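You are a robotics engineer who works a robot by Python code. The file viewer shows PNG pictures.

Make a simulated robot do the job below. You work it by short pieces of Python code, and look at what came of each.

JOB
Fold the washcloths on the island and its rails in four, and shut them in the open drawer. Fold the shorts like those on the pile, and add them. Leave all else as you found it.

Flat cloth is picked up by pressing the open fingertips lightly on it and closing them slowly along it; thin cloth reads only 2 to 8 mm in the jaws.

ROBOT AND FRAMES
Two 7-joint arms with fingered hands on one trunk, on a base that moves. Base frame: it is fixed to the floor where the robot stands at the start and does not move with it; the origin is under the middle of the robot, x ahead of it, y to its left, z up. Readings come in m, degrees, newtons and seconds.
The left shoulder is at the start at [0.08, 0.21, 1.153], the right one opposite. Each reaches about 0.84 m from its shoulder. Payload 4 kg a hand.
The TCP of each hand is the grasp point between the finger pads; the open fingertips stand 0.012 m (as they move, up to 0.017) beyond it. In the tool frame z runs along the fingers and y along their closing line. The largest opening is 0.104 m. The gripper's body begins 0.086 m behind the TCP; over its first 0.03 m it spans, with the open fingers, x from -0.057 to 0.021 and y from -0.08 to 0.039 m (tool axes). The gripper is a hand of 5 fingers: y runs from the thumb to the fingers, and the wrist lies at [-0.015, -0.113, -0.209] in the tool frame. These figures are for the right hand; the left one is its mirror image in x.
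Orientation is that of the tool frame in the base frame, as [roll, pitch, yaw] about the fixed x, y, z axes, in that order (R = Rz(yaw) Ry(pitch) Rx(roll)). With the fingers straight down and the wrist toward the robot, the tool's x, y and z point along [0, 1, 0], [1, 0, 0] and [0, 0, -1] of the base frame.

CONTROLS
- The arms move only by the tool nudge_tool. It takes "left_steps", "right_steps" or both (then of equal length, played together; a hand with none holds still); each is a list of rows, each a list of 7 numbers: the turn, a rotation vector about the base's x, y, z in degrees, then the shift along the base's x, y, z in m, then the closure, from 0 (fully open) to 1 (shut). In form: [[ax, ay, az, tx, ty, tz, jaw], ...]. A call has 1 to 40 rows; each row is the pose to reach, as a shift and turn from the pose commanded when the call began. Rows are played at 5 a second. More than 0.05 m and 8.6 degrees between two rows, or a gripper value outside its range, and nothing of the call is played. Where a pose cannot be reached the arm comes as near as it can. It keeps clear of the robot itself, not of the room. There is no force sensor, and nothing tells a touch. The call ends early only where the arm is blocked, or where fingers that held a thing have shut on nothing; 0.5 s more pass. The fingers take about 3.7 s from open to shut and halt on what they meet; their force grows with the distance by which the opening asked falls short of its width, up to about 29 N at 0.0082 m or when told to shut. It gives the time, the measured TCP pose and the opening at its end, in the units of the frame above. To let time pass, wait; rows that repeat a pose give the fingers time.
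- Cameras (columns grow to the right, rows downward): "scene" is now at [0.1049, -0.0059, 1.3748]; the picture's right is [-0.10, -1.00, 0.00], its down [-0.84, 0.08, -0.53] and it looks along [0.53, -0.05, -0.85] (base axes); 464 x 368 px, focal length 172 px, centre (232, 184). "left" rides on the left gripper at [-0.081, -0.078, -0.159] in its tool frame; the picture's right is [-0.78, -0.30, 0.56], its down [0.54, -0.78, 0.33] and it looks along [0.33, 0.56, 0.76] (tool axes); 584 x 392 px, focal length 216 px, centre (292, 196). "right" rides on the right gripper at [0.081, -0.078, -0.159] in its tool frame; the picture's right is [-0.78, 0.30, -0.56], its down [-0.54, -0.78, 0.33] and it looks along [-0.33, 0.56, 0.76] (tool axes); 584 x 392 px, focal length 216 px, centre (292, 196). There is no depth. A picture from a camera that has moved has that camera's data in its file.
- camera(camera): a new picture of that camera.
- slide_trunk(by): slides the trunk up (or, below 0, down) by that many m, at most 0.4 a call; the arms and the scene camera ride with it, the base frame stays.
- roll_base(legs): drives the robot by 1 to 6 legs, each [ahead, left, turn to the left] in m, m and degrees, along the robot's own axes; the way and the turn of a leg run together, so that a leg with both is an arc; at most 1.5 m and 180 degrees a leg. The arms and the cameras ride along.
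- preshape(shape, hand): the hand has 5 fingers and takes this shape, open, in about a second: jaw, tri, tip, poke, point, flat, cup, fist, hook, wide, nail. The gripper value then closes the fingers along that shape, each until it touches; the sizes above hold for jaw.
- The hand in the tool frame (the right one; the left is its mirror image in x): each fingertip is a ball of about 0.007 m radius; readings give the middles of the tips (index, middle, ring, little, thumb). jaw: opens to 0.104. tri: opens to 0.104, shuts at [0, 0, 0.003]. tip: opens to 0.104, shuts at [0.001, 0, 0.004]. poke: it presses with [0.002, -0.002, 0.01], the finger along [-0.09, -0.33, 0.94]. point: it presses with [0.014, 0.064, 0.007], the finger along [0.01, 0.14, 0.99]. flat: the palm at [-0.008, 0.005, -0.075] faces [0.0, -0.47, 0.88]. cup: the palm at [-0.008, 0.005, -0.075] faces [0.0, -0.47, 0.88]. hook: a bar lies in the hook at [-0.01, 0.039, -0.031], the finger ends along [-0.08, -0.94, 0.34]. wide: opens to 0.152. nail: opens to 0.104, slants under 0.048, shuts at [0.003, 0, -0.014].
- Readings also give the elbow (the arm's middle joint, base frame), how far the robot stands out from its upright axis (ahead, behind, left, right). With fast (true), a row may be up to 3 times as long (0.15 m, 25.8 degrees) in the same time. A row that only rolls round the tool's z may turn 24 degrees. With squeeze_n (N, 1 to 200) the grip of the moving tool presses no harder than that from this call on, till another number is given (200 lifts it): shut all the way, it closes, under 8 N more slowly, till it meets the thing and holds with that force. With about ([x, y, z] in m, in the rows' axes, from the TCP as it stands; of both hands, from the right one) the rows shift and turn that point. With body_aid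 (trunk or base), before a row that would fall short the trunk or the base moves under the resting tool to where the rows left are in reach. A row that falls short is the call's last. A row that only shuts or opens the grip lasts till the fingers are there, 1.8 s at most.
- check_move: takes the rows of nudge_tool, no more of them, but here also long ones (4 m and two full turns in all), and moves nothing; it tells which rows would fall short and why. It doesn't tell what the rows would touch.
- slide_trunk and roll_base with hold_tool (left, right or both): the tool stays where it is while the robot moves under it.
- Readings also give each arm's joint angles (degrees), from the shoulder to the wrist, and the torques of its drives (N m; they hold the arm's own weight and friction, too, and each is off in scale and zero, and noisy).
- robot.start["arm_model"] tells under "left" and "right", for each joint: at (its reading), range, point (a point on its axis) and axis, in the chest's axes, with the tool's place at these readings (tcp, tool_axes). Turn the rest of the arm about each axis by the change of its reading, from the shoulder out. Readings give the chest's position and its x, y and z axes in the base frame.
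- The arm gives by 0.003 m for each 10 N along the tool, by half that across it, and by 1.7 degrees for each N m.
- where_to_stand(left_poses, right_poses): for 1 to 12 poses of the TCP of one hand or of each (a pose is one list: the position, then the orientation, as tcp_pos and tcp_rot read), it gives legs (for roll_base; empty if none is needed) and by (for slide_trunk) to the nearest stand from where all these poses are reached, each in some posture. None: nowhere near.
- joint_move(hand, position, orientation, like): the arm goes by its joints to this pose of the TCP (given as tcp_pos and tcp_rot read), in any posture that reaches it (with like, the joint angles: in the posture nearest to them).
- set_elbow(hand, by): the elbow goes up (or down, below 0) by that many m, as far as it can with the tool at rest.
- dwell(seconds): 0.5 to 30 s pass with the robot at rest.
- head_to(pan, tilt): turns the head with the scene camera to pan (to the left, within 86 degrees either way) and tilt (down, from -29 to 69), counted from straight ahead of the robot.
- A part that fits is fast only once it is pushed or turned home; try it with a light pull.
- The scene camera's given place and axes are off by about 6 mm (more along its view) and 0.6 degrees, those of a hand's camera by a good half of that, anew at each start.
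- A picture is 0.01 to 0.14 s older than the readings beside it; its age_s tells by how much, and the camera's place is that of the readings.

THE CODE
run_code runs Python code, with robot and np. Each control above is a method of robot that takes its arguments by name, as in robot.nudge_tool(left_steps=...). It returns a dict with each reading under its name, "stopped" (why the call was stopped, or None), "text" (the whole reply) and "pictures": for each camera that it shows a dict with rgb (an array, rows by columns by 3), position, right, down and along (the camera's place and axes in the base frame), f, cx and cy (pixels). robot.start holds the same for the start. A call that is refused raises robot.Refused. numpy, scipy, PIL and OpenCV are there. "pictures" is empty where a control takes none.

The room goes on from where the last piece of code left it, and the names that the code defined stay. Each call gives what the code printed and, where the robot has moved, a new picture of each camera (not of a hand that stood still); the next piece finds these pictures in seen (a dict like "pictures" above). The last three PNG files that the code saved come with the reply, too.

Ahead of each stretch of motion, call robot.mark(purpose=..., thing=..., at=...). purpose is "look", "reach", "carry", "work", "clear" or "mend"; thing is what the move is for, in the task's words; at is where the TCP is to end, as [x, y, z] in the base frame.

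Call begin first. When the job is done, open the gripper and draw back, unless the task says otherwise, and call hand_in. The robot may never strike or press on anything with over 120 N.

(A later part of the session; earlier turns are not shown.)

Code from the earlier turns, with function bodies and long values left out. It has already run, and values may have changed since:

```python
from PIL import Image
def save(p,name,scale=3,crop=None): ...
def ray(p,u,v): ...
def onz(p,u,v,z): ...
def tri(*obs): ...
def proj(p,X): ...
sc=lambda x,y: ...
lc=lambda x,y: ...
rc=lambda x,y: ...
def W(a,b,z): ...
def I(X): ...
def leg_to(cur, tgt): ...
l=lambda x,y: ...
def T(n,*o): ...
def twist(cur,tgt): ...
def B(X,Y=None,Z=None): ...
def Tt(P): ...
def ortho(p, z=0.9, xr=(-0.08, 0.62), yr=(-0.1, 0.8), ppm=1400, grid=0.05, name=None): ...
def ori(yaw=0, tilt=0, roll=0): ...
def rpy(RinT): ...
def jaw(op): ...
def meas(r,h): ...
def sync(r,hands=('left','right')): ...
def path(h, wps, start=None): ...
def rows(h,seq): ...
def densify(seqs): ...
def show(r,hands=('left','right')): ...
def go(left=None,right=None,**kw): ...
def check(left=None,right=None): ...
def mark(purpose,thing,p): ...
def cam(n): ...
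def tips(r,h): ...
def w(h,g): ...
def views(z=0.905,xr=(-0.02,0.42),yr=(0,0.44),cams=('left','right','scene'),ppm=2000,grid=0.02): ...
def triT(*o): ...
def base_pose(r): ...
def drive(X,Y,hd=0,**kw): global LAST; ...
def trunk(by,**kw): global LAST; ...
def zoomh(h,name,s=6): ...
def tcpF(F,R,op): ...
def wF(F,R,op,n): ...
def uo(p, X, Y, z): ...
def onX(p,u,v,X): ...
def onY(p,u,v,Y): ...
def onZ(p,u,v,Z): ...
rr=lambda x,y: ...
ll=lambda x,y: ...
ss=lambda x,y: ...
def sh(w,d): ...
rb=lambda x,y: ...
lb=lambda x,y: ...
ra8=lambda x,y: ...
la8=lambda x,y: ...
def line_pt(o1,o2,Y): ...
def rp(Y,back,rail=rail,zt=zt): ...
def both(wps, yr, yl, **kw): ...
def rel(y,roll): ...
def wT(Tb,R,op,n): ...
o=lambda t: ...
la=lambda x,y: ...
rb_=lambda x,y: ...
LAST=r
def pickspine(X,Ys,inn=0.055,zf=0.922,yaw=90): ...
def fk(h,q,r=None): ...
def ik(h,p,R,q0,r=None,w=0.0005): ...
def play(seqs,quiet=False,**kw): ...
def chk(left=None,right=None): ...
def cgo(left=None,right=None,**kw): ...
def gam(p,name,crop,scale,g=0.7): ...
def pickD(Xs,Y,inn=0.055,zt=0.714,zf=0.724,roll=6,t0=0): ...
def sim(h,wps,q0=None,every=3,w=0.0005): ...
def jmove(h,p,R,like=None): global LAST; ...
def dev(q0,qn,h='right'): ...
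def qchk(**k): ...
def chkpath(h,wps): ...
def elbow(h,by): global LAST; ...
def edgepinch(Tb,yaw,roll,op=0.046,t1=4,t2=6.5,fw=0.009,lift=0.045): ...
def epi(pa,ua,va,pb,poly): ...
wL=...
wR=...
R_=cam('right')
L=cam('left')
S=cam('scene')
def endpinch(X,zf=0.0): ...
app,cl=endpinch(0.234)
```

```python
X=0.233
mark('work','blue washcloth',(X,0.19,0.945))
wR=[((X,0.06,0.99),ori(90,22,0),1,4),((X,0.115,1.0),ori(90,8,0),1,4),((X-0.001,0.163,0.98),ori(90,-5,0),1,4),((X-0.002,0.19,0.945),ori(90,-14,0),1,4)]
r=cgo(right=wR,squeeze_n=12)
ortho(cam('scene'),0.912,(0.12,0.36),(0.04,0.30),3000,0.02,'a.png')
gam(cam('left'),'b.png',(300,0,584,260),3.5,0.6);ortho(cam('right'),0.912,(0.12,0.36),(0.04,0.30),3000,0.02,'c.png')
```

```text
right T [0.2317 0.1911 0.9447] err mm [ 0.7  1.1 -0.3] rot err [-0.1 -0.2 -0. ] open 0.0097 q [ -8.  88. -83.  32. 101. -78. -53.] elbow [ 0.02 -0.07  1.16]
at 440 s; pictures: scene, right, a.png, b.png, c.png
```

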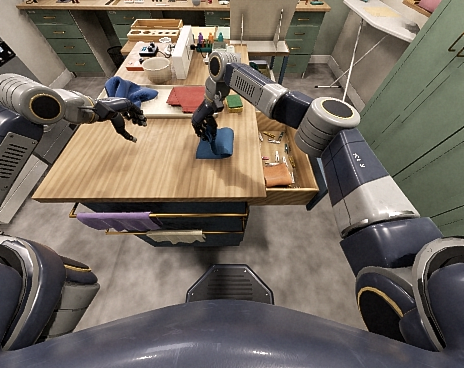

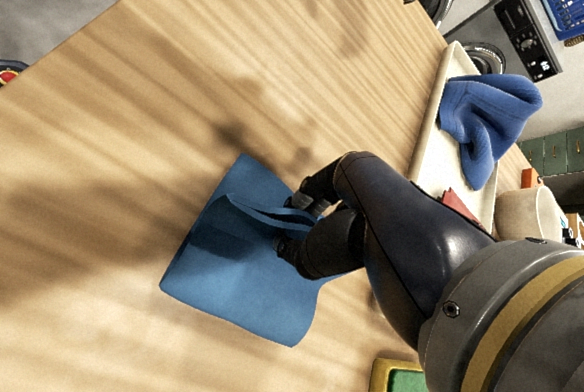

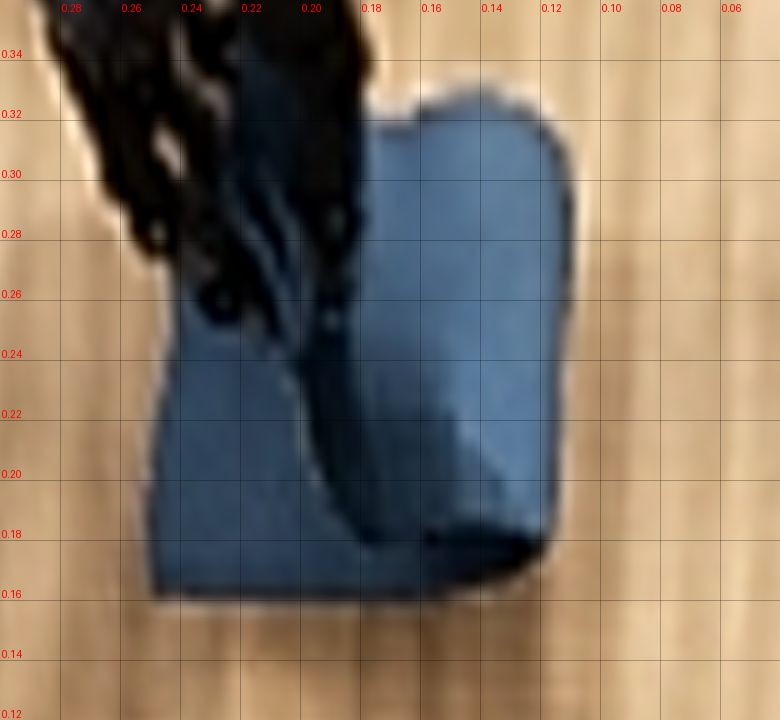

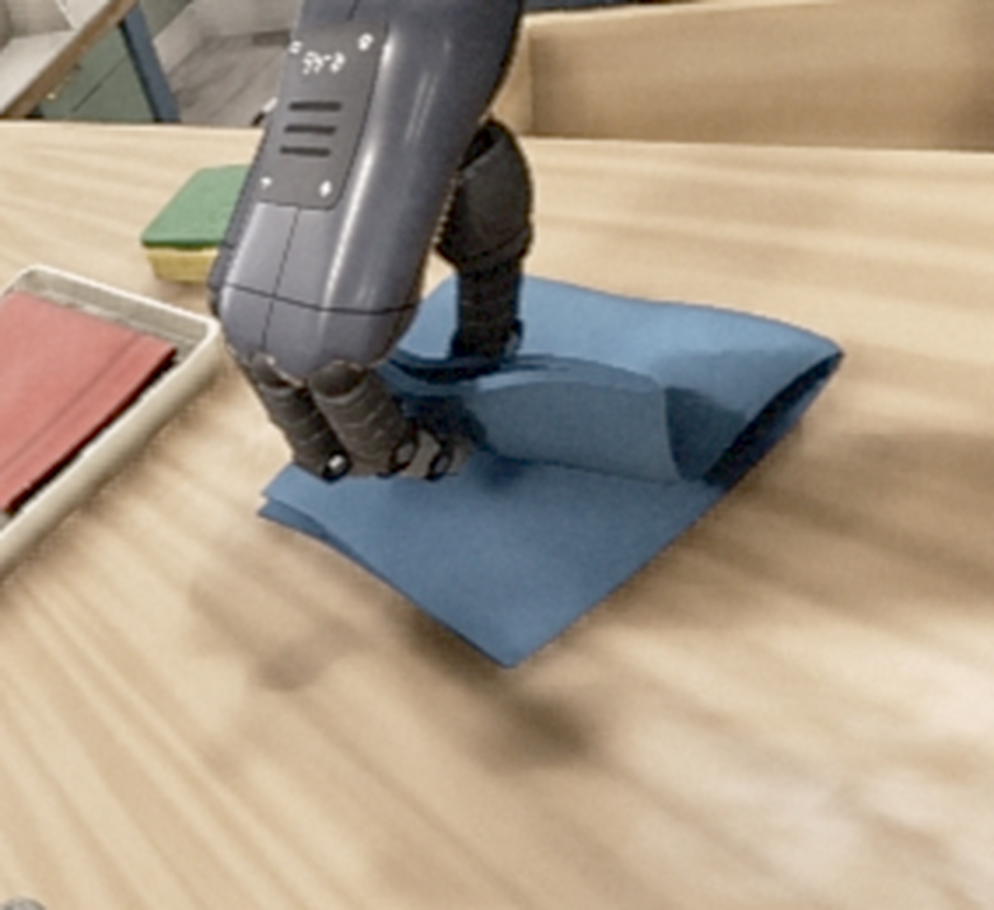

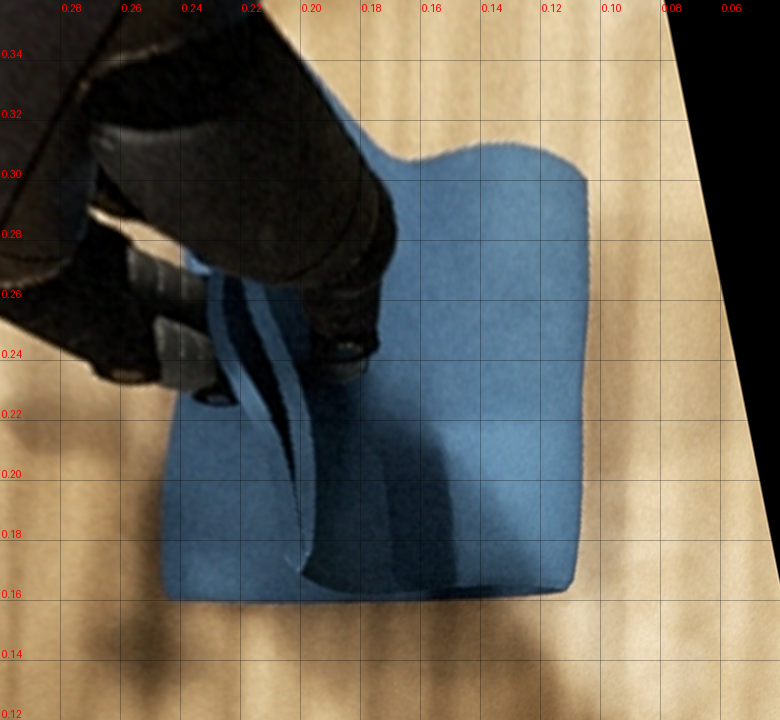

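```python
X=0.231
mark('clear','blue washcloth',(X,0.12,0.985))
def release2(X,Y0,Yend):
    Rm=ori(90,-12,0)
    return [wT((X,Y0-0.008,0.938),Rm,0.018,3),wT((X,Y0,0.934),Rm,0.030,3),wT((X,(Y0+Yend)/2,0.932),ori(90,-9,0),0.034,3),wT((X,Yend,0.933),ori(90,-6,0),0.034,3),wT((X,Yend+0.007,0.965),ori(90,-3,0),0.036,3),((X,Yend-0.045,0.995),ori(90,5,0),jaw(0.055),4),((X,Yend-0.125,0.985),ori(90,13,0),jaw(0.07),5)]
wR=[((X,0.198,0.940),ori(90,-14,0),1,2)]+release2(X,0.198,0.245)
wL=[((0.15,0.43,1.03),ori(-14,10,-4),None,8)]
r=cgo(left=wL,right=wR,squeeze_n=12)
ortho(cam('right'),0.912,(0.12,0.36),(0.04,0.30),3000,0.02,'a.png')
gam(cam('left'),'b.png',(300,0,584,260),3.5,0.6);ortho(cam('scene'),0.912,(0.12,0.36),(0.04,0.30),3000,0.02,'c.png')
```

```text
left T [0.1494 0.4303 1.0301] err mm [-0.6  0.3  0.1] rot err [0.2 0.2 0.1] open 0.0455 q [ 78.  74. -68. 106.  76. -68.   9.] elbow [-0.23  0.61  1.09]
right T [0.232  0.12   0.9849] err mm [ 1.  -0.  -0.1] rot err [-0.2  0.1 -0.1] open 0.0693 q [ 18.  80. -71.  51. 114. -74. -64.] elbow [-0.01 -0.2   1.12]
at 446 s; pictures: scene, right, left, a.png, b.png, c.png
```

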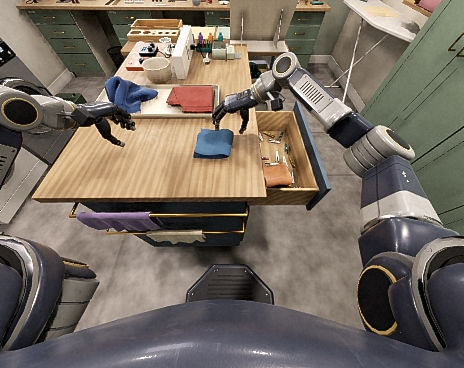

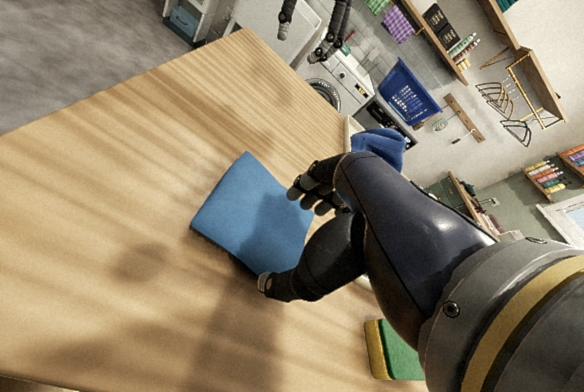

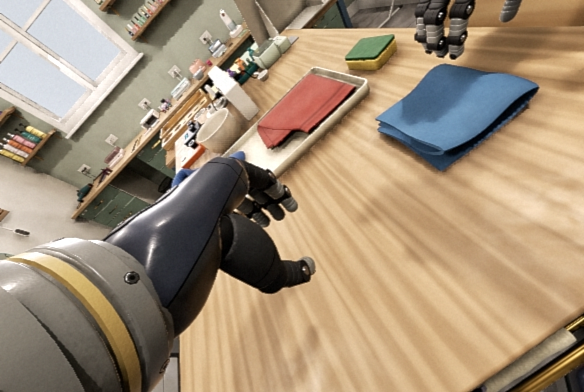

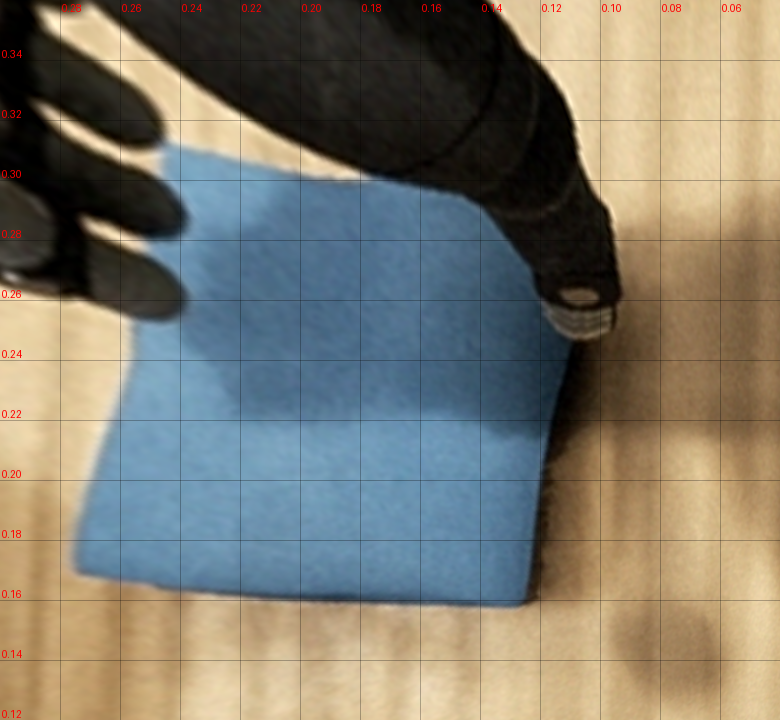

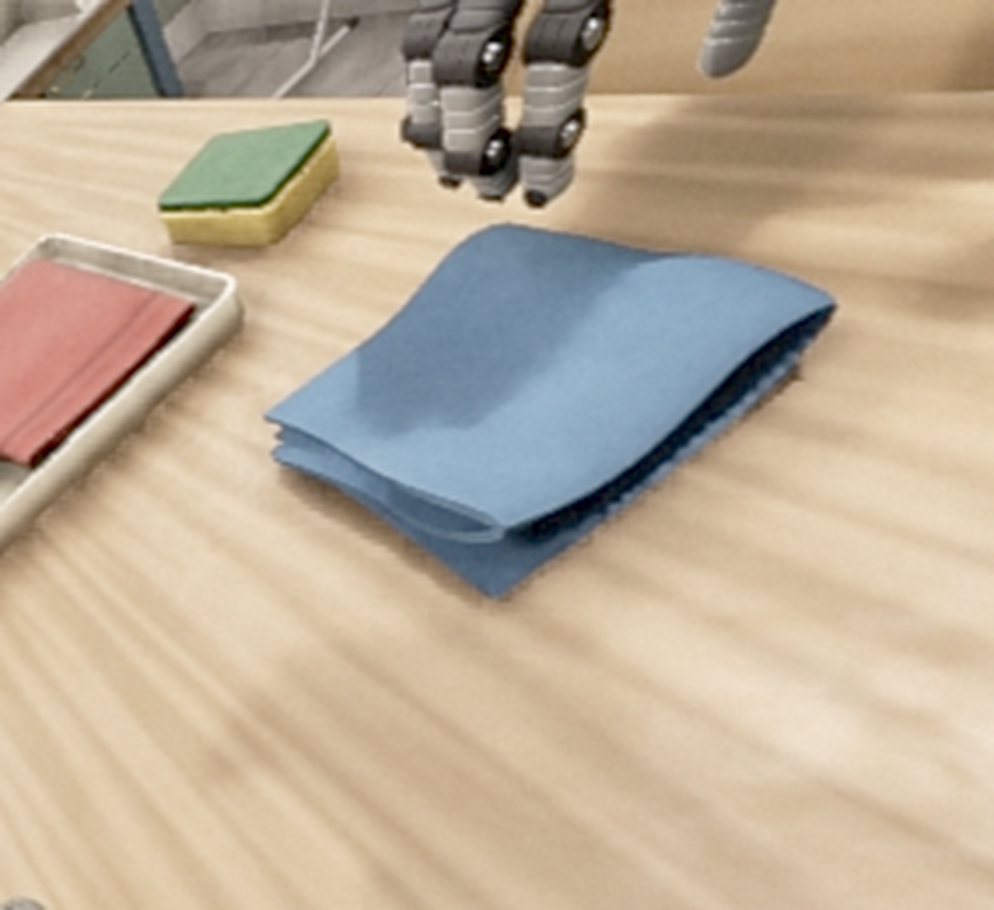

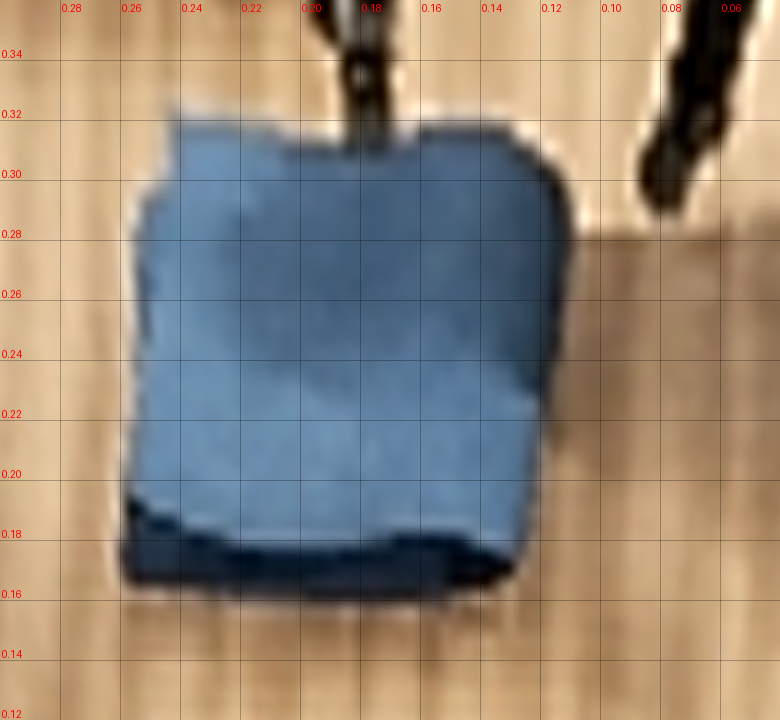

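```python
ws=pickspine(0.227,0.113,inn=0.055,zf=0.9235,yaw=88)
mark('reach','blue washcloth',ws[-1][0])
r=cgo(right=[(ws[0][0]+[0,-0.002,0.022],ws[0][1],ws[0][2],4),(ws[0][0],ws[0][1],ws[0][2],3)]+ws[1:]+[(ws[-1][0]+[0,0,0.002],ws[-1][1],1,2),(None,None,1,1)],squeeze_n=12)
gam(cam('left'),'b.png',(330,0,584,220),4,0.6);gam(cam('right'),'c.png',(150,110,400,342),4,0.6)
wC=[((0.228,0.158,0.965),ori(88,32,0),1,4),((0.24,0.13,1.04),ori(76,34,0),1,5),((0.31,-0.02,1.05),ori(35,34,3),1,8),((0.43,-0.108,0.96),ori(0,38,6),1,8)]
wD=[((0.458,-0.106,0.86),ori(0,38,6),1,5),((0.455,-0.106,0.81),ori(0,38,6),1,3),((0.43,-0.106,0.765),ori(0,32,6),1,4),((0.40,-0.106,0.724),ori(0,22,6),1,5)]
sim('right',wC+wD); print(chkpath('right',wC+wD))
```

```text
right T [0.227  0.153  0.9209] err mm [ 0.5 -0.4  0.8] rot err [-0.1 -0.2  0.2] open 0.0187 q [ 18.  61. -63.  48. 122. -67. -84.] elbow [-0.04 -0.19  1.02]
[0.23 0.16 0.95] [ 18.  65. -64.  50. 121. -66. -78.] 0.0 elb [-0.03 -0.19  1.04] wr [ 0.24 -0.05  1.07]
[0.23 0.15 1.  ] [ 22.  69. -64.  58. 119. -61. -67.] 0.0 elb [-0.03 -0.21  1.06] wr [ 0.22 -0.06  1.11]
[0.24 0.13 1.04] [ 27.  71. -64.  65. 117. -56. -58.] 0.0 elb [-0.04 -0.24  1.07] wr [ 0.2  -0.08  1.15]
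[0.26 0.08 1.05] [ 37.  71. -69.  75. 109. -45. -43.] 0.0 elb [-0.07 -0.28  1.07] wr [ 0.17 -0.11  1.15]
[0.29 0.02 1.05] [ 44.  73. -73.  79. 100. -37. -29.] 0.0 elb [-0.09 -0.31  1.08] wr [ 0.16 -0.15  1.16]
[ 0.32 -0.03  1.05] [ 47.  76. -77.  78.  86. -28. -10.] 0.0 elb [-0.1  -0.32  1.1 ] wr [ 0.15 -0.17  1.15]
[ 0.37 -0.08  1.02] [ 44.  73. -77.  70.  66. -23.   8.] 0.0 elb [-0.09 -0.3   1.08] wr [ 0.18 -0.17  1.12]
[ 0.42 -0.11  0.98] [ 35.  63. -65.  59.  35. -22.  24.] 0.0 elb [-0.07 -0.26  1.03] wr [ 0.21 -0.16  1.07]
[ 0.45 -0.11  0.92] [ 26.  59. -58.  47.  21. -15.  31.] 0.0 elb [-0.06 -0.22  1.01] wr [ 0.23 -0.14  1.02]
[ 0.46 -0.11  0.86] [ 19.  58. -56.  31.  20.  -2.  31.] 0.0 elb [-0.05 -0.19  1.  ] wr [ 0.24 -0.14  0.95]
[ 0.46 -0.11  0.81] [ 13.  57. -54.  18.  20.   8.  30.] 0.0 elb [-0.04 -0.16  1.  ] wr [ 0.24 -0.14  0.9 ]
[ 0.44 -0.11  0.77] [ 14.  56. -59.  18.  20.   6.  35.] 0.0 elb [-0.05 -0.17  1.  ] wr [ 0.23 -0.14  0.88]
[ 0.42 -0.11  0.74] [ 17.  55. -70.  20.  22.   2.  42.] 0.0 elb [-0.05 -0.18  1.  ] wr [ 0.22 -0.14  0.87]
[ 0.4  -0.11  0.72] [ 17.  59. -95.  21.  35.  -0.  55.] 0.0 elb [-0.04 -0.19  1.02] wr [ 0.22 -0.14  0.87]
(True, 'every row is in reach\nright fingertips at the last pose, as now bent (base frame): [[0.686, -0.073, 0.726], [0.669, -0.079, 0.725], [0.653, ')
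at 451 s; pictures: scene, right, b.png, c.png
```

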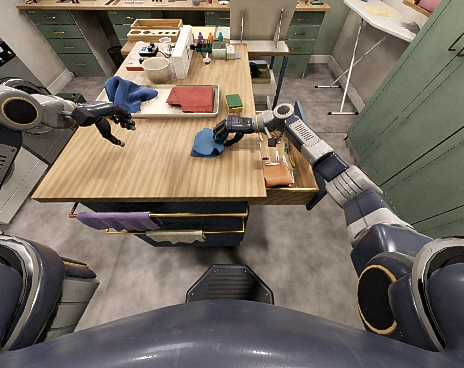

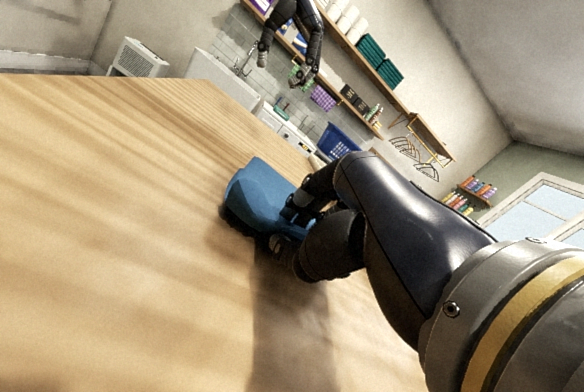

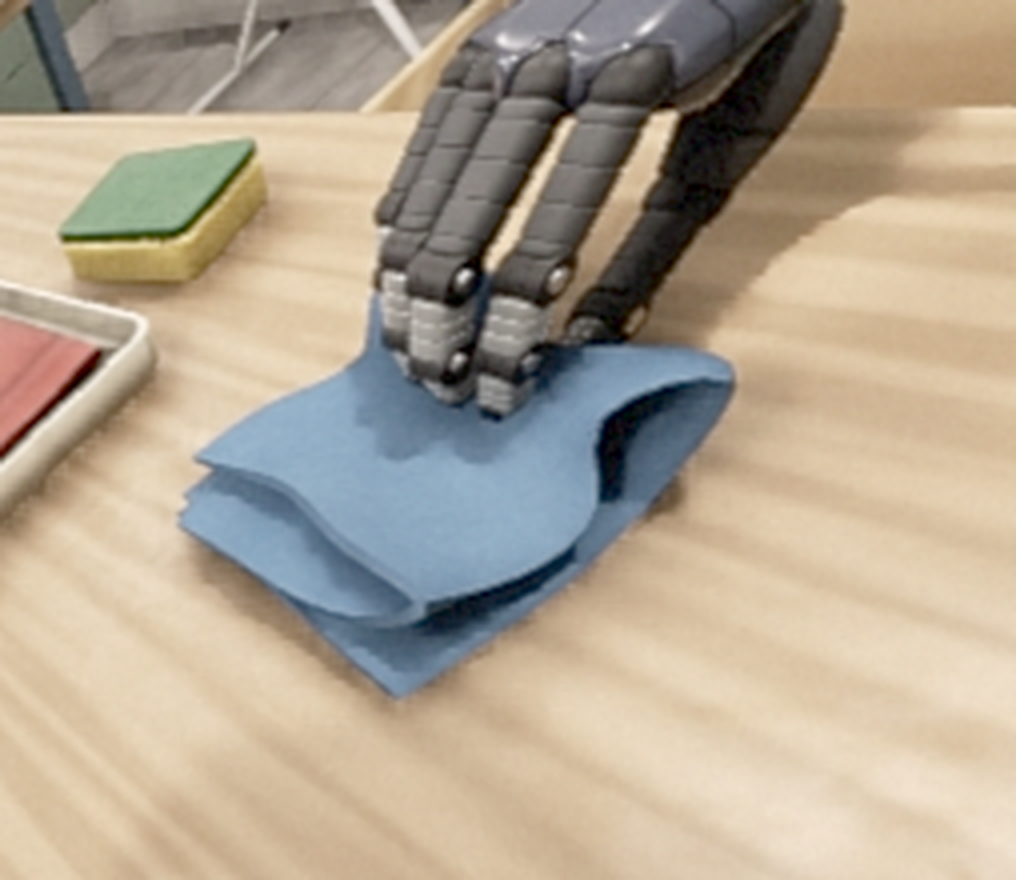

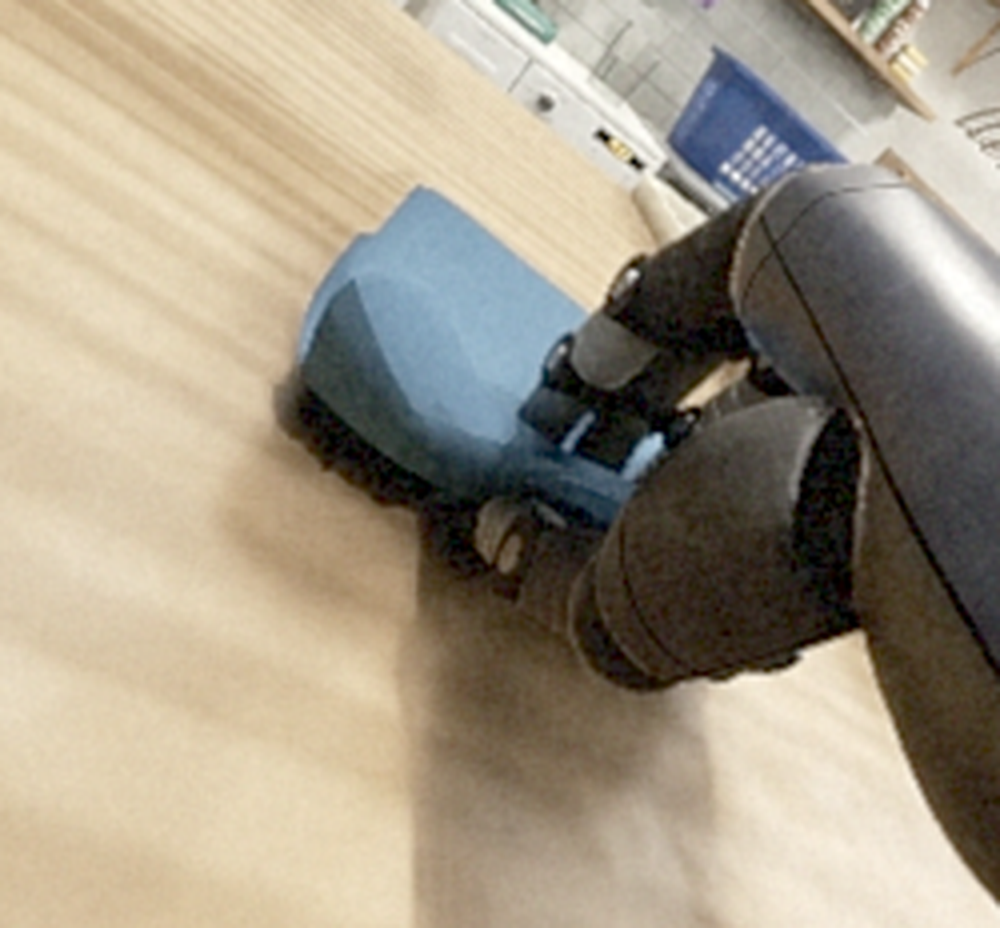

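```python
mark('carry','blue washcloth',(0.39,-0.106,0.722))
wC=[((0.228,0.158,0.965),ori(88,32,0),1,4),((0.24,0.13,1.04),ori(76,34,0),1,5),((0.31,-0.02,1.05),ori(35,32,3),1,8),((0.41,-0.104,0.97),ori(2,33,6),1,7),((0.447,-0.106,0.865),ori(0,33,6),1,6)]
r=cgo(right=wC,squeeze_n=12)
gam(cam('scene'),'a.png',(230,90,340,200),8,0.6);gam(cam('right'),'c.png',(100,120,400,392),3.5,0.6)
```

```text
right T [ 0.4477 -0.1057  0.8641] err mm [ 0.7  0.3 -0.9] rot err [-0.1  0.1  0.1] open 0.0107 q [ 24.  61. -70.  37.  25. -10.  39.] elbow [-0.05 -0.22  1.03]
at 458 s; pictures: scene, right, a.png, c.png
```

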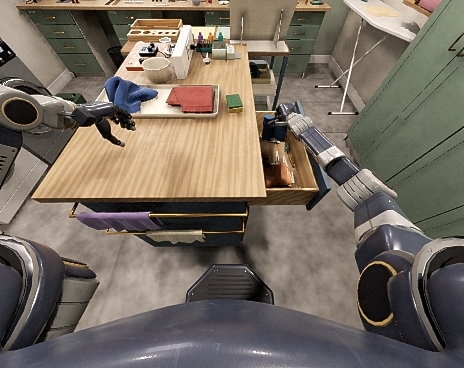

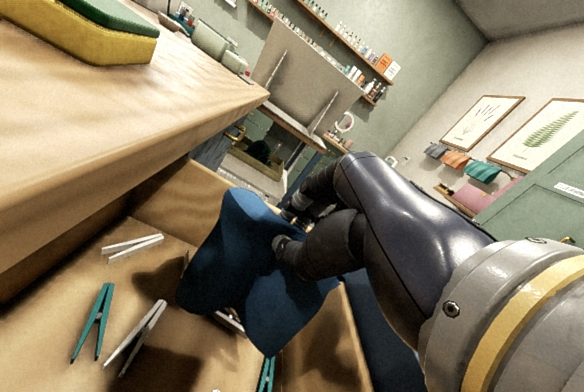

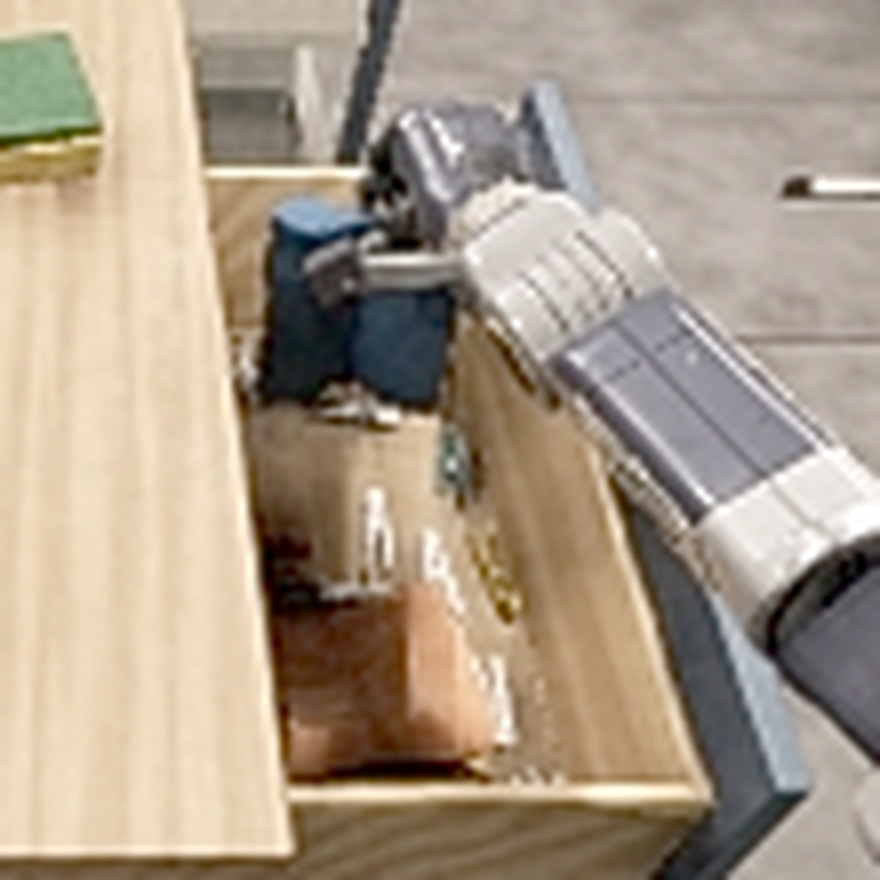

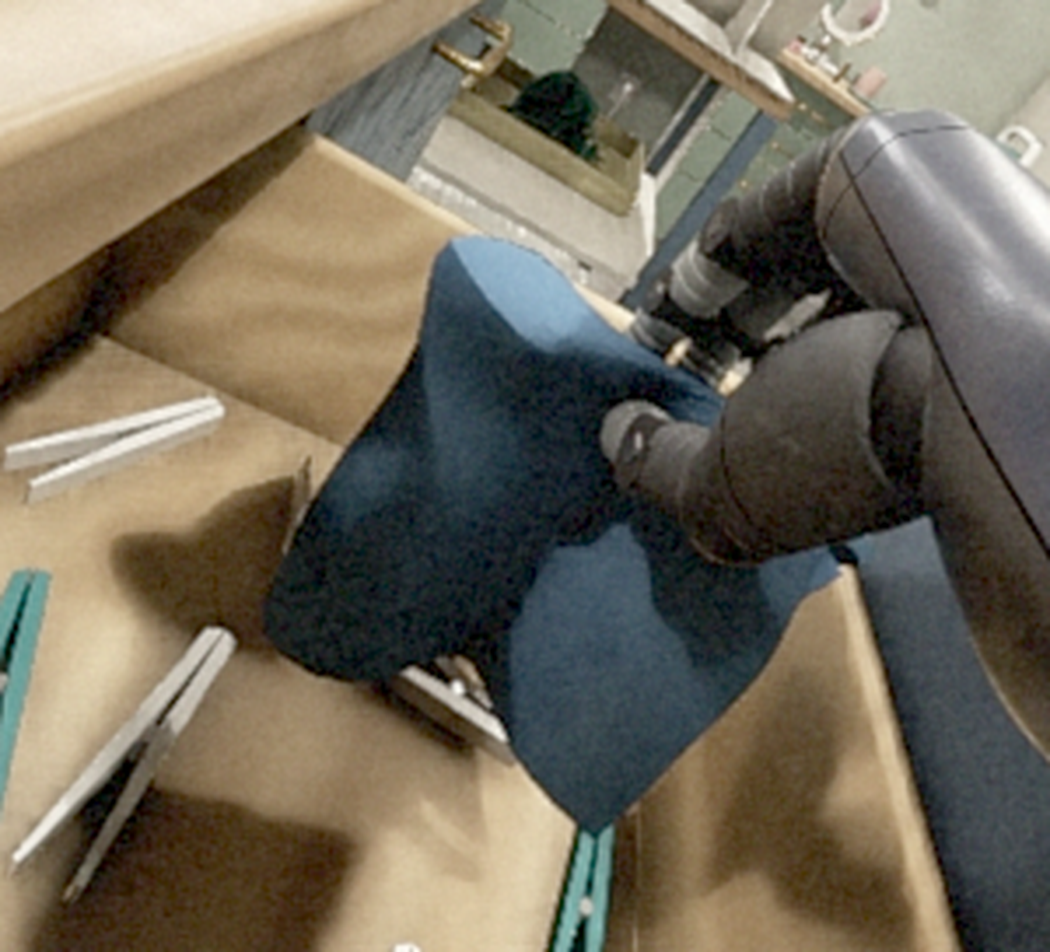

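```python
R_=cam('right');S=cam('scene')
print(triT((R_,178.6,300),(S,262.7,140.2)),triT((R_,270.5,358),(S,284.5,141)))
for z in (0.73,0.745,0.76,0.775): print(z,onZ(R_,178.6,300,z).round(3),onZ(S,262.7,140.2,z).round(3),onZ(R_,270.5,358,z).round(3),onZ(S,284.5,141,z).round(3))
```

```text
(array([ 0.457, -0.056,  0.715]), [0.0001, 0.0001]) (array([ 0.413, -0.16 ,  0.75 ]), [0.0007, 0.0007])
0.73 [ 0.447 -0.055  0.73 ] [ 0.441 -0.052  0.73 ] [ 0.424 -0.17   0.73 ] [ 0.434 -0.169  0.73 ]
0.745 [ 0.437 -0.054  0.745] [ 0.426 -0.048  0.745] [ 0.416 -0.162  0.745] [ 0.419 -0.163  0.745]
0.76 [ 0.427 -0.053  0.76 ] [ 0.41  -0.044  0.76 ] [ 0.407 -0.153  0.76 ] [ 0.404 -0.156  0.76 ]
0.775 [ 0.417 -0.052  0.775] [ 0.395 -0.04   0.775] [ 0.398 -0.145  0.775] [ 0.388 -0.15   0.775]
at 458 s; pictures: none, as the robot has not moved
```

```python
drive(-0.312,0.117,-0.6)
show(LAST,('right',))
Yd=-0.105
wD=[((0.490,Yd,0.822),ori(0,32,6),1,4),((0.465,Yd,0.803),ori(0,31,6),1,3),((0.425,Yd,0.778),ori(0,28,6),1,4),((0.395,Yd,0.745),ori(0,24,6),1,4),((0.383,Yd,0.722),ori(0,20,6),1,3)]
print(chkpath('right',wD))
r=cgo(right=wD,squeeze_n=12)
gam(cam('scene'),'a.png',(230,90,340,200),8,0.6);gam(cam('right'),'c.png',(130,90,400,342),4,0.55)
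```

```text
base [-0.314  0.119 -0.4  ] None
right T [ 0.4909 -0.1065  0.8644] err mm [0. 0. 0.] rot err [0. 0. 0.] open 0.0107 q [ 24.  61. -69.  38.  25. -10.  39.] elbow [-0.01 -0.22  1.02]
(True, 'every row is in reach\nright fingertips at the last pose, as now bent (base frame): [[0.682, -0.053, 0.723], [0.666, -0.057, 0.722], [0.649, ')
right T [ 0.3824 -0.1047  0.7234] err mm [-0.6  0.3  1.4] rot err [-0.2 -0.1  0.2] open 0.0092 q [ 33.  44. -69.  48.  21. -16.  31.] elbow [-0.08 -0.22  0.96]
at 464 s; pictures: scene, right, left, a.png, c.png
```

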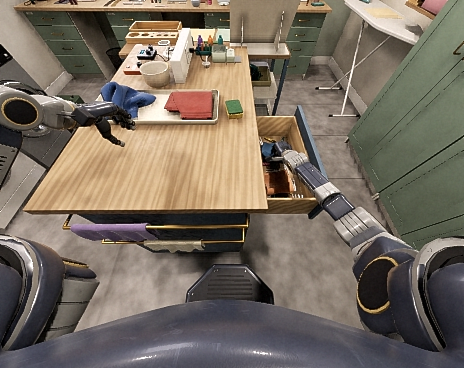

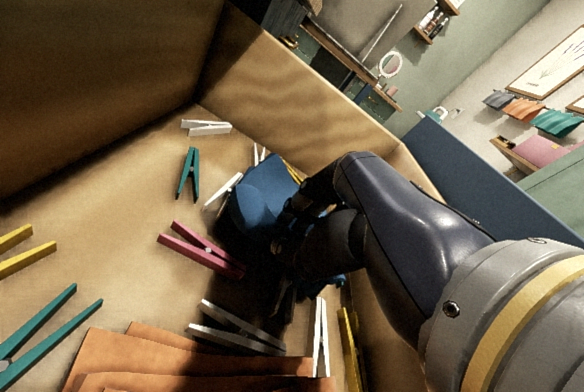

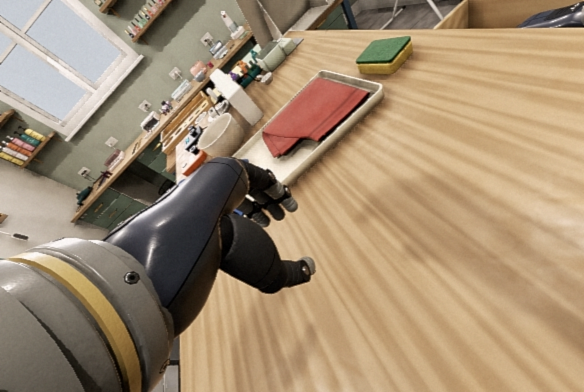

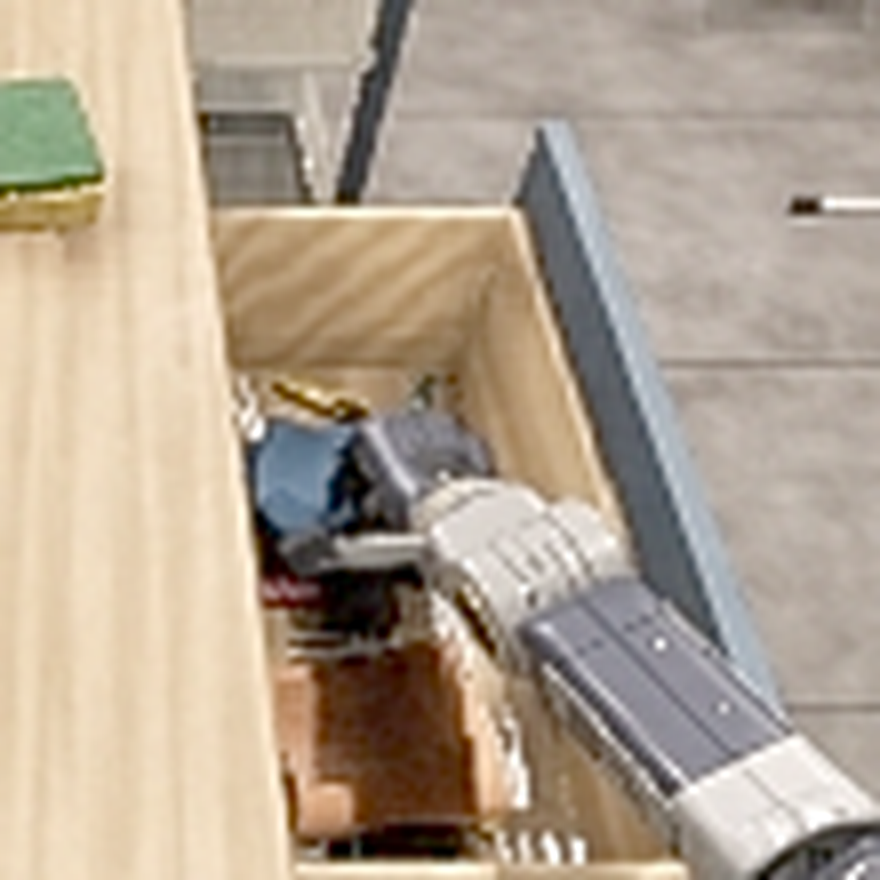

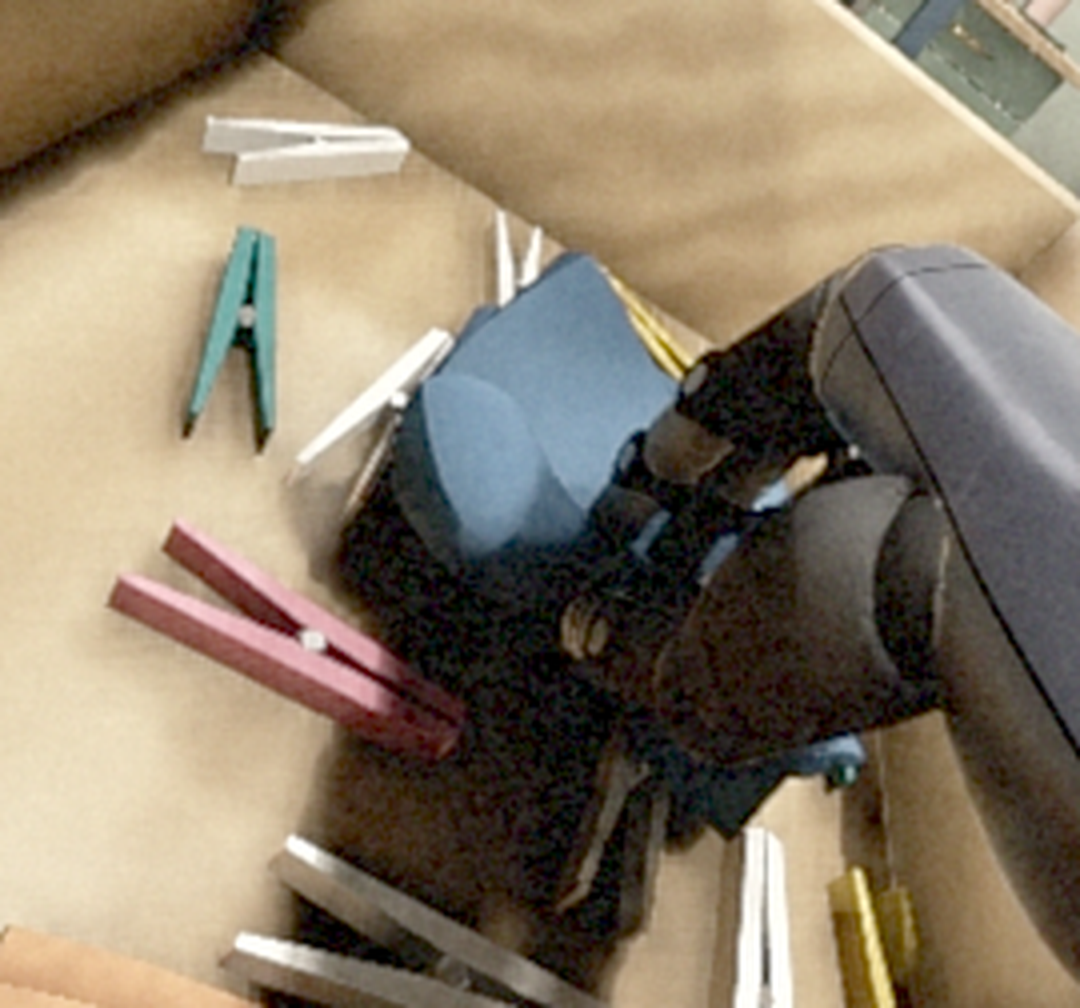

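```python
R_=cam('right')
print(onZ(R_,312.5,298.8,0.685),onZ(R_,312.5,298.8,0.70),onZ(R_,345,277,0.72), onZ(R_,130+578/4,90+255/4,0.71))
acc=np.mean([np.asarray(cam('right')['rgb']).astype(float) for _ in range(6)],axis=0)
im=255*np.clip(acc/110,0,1)**0.6
Image.fromarray(im.astype('uint8')).crop((200,190,370,340)).resize((1105,975),Image.LANCZOS).save('a.png')
```

```text
[ 0.3601 -0.1593  0.685 ] [ 0.3502 -0.1486  0.7   ] [ 0.3722 -0.1703  0.72  ] [ 0.5209 -0.0665  0.71  ]
at 464 s; pictures: a.png
```

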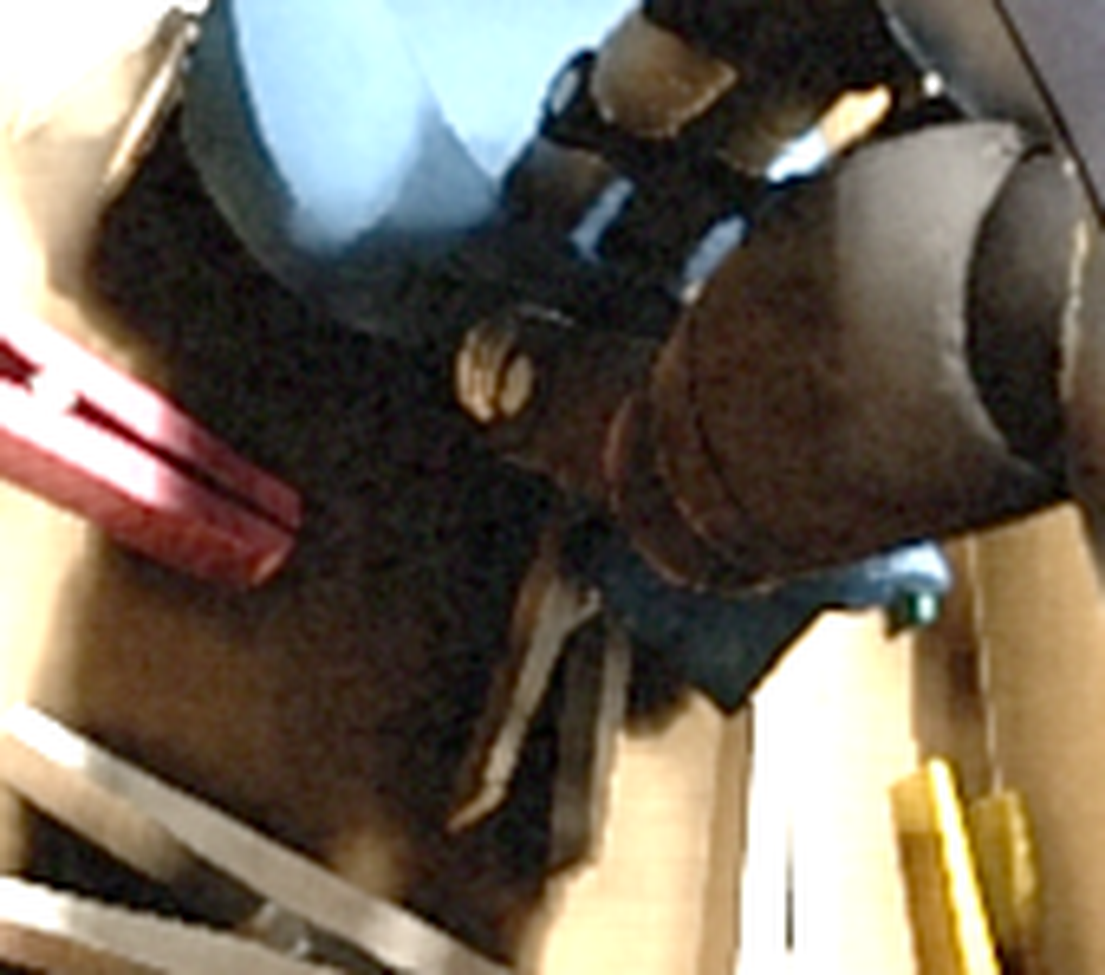

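```python
mark('mend','blue washcloth',(0.46,Yd,0.85))
wU=[((0.405,Yd,0.77),ori(0,30,6),1,4),((0.44,Yd,0.825),ori(0,46,6),1,4),((0.465,Yd,0.85),ori(0,62,6),1,4)]
sim('right',wU,every=4)
r=cgo(right=wU,squeeze_n=6)
R_=cam('right');S=cam('scene')
gam(S,'a.png',(230,100,340,210),8,0.6);gam(R_,'c.png',(100,120,400,392),3.5,0.55)
```

```text
[ 0.4  -0.1   0.77] [ 32.  41. -59.  51.  10. -11.  32.] 0.0 elb [-0.09 -0.21  0.94] wr [ 0.2  -0.14  0.89]
[ 0.44 -0.1   0.82] [ 22.  37. -36.  46.  -1.   5.  25.] 0.0 elb [-0.08 -0.16  0.93] wr [ 0.21 -0.14  0.89]
[ 0.46 -0.1   0.85] [ 12.  42. -22.  28.   3.  31.  14.] 0.0 elb [-0.06 -0.14  0.94] wr [ 0.23 -0.14  0.85]
right T [ 0.4646 -0.1046  0.8499] err mm [-0.4  0.4 -0.1] rot err [ 0.2  0.  -0. ] open 0.009 q [ 11.  40. -16.  30.  -5.  31.  18.] elbow [-0.06 -0.13  0.93]
at 468 s; pictures: scene, right, a.png, c.png
```

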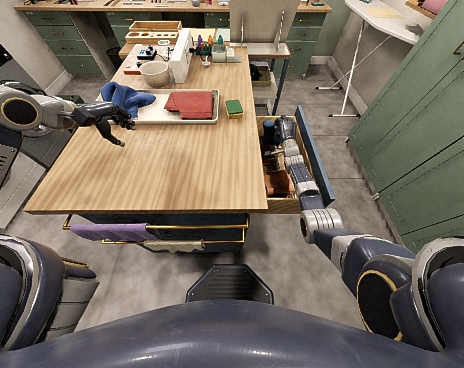

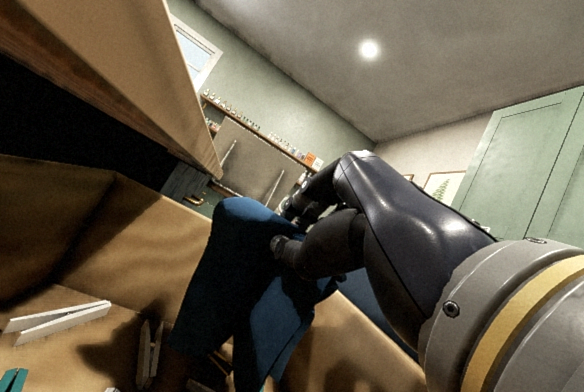

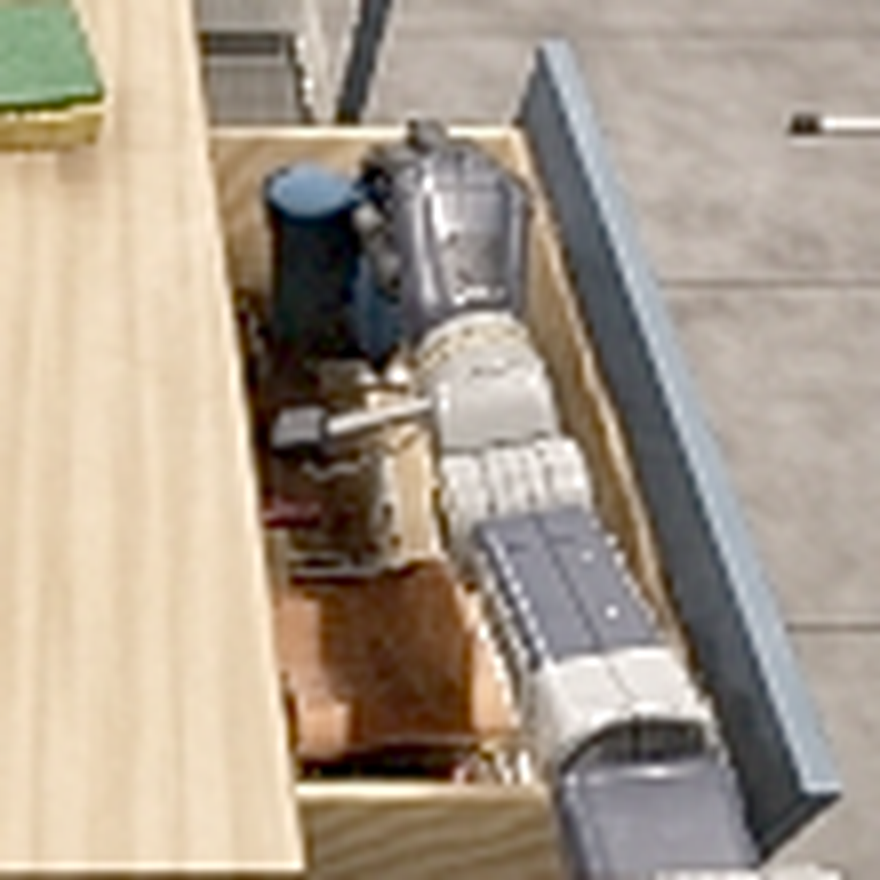

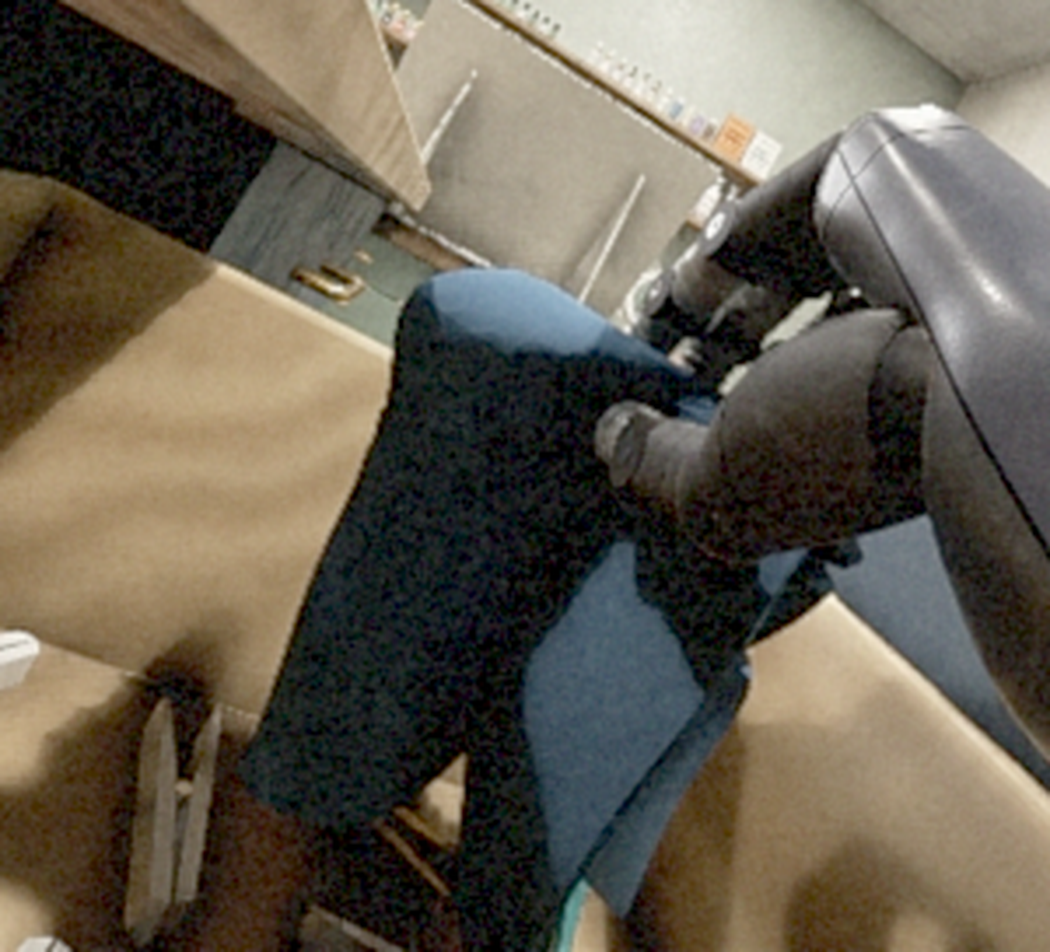

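```python
for z in (0.71,0.725,0.74,0.755,0.77): print(z,'S',onZ(S,277.5,146.2,z).round(3),proj(R_,B(*onZ(S,277.5,146.2,z))).round(0),'C',onZ(R_,278.5,381,z).round(3),'left',onZ(R_,170,342,z).round(3))
print(Tt(R_['position']))
gam(cam('left'),'b.png',(400,0,584,100),5,0.6)
```

```text
0.71 S [ 0.459 -0.134  0.71 ] [239. 404.] C [ 0.497 -0.182  0.71 ] left [ 0.501 -0.064  0.71 ]
0.725 S [ 0.444 -0.128  0.725] [243. 401.] C [ 0.475 -0.167  0.725] left [ 0.479 -0.062  0.725]
0.74 S [ 0.43  -0.122  0.74 ] [249. 397.] C [ 0.453 -0.153  0.74 ] left [ 0.456 -0.059  0.74 ]
0.755 S [ 0.415 -0.117  0.755] [255. 393.] C [ 0.431 -0.139  0.755] left [ 0.434 -0.057  0.755]
0.77 S [ 0.401 -0.111  0.77 ] [262. 387.] C [ 0.409 -0.124  0.77 ] left [ 0.412 -0.054  0.77 ]
[ 0.2804 -0.0403  0.8585]
at 469 s; pictures: b.png
```

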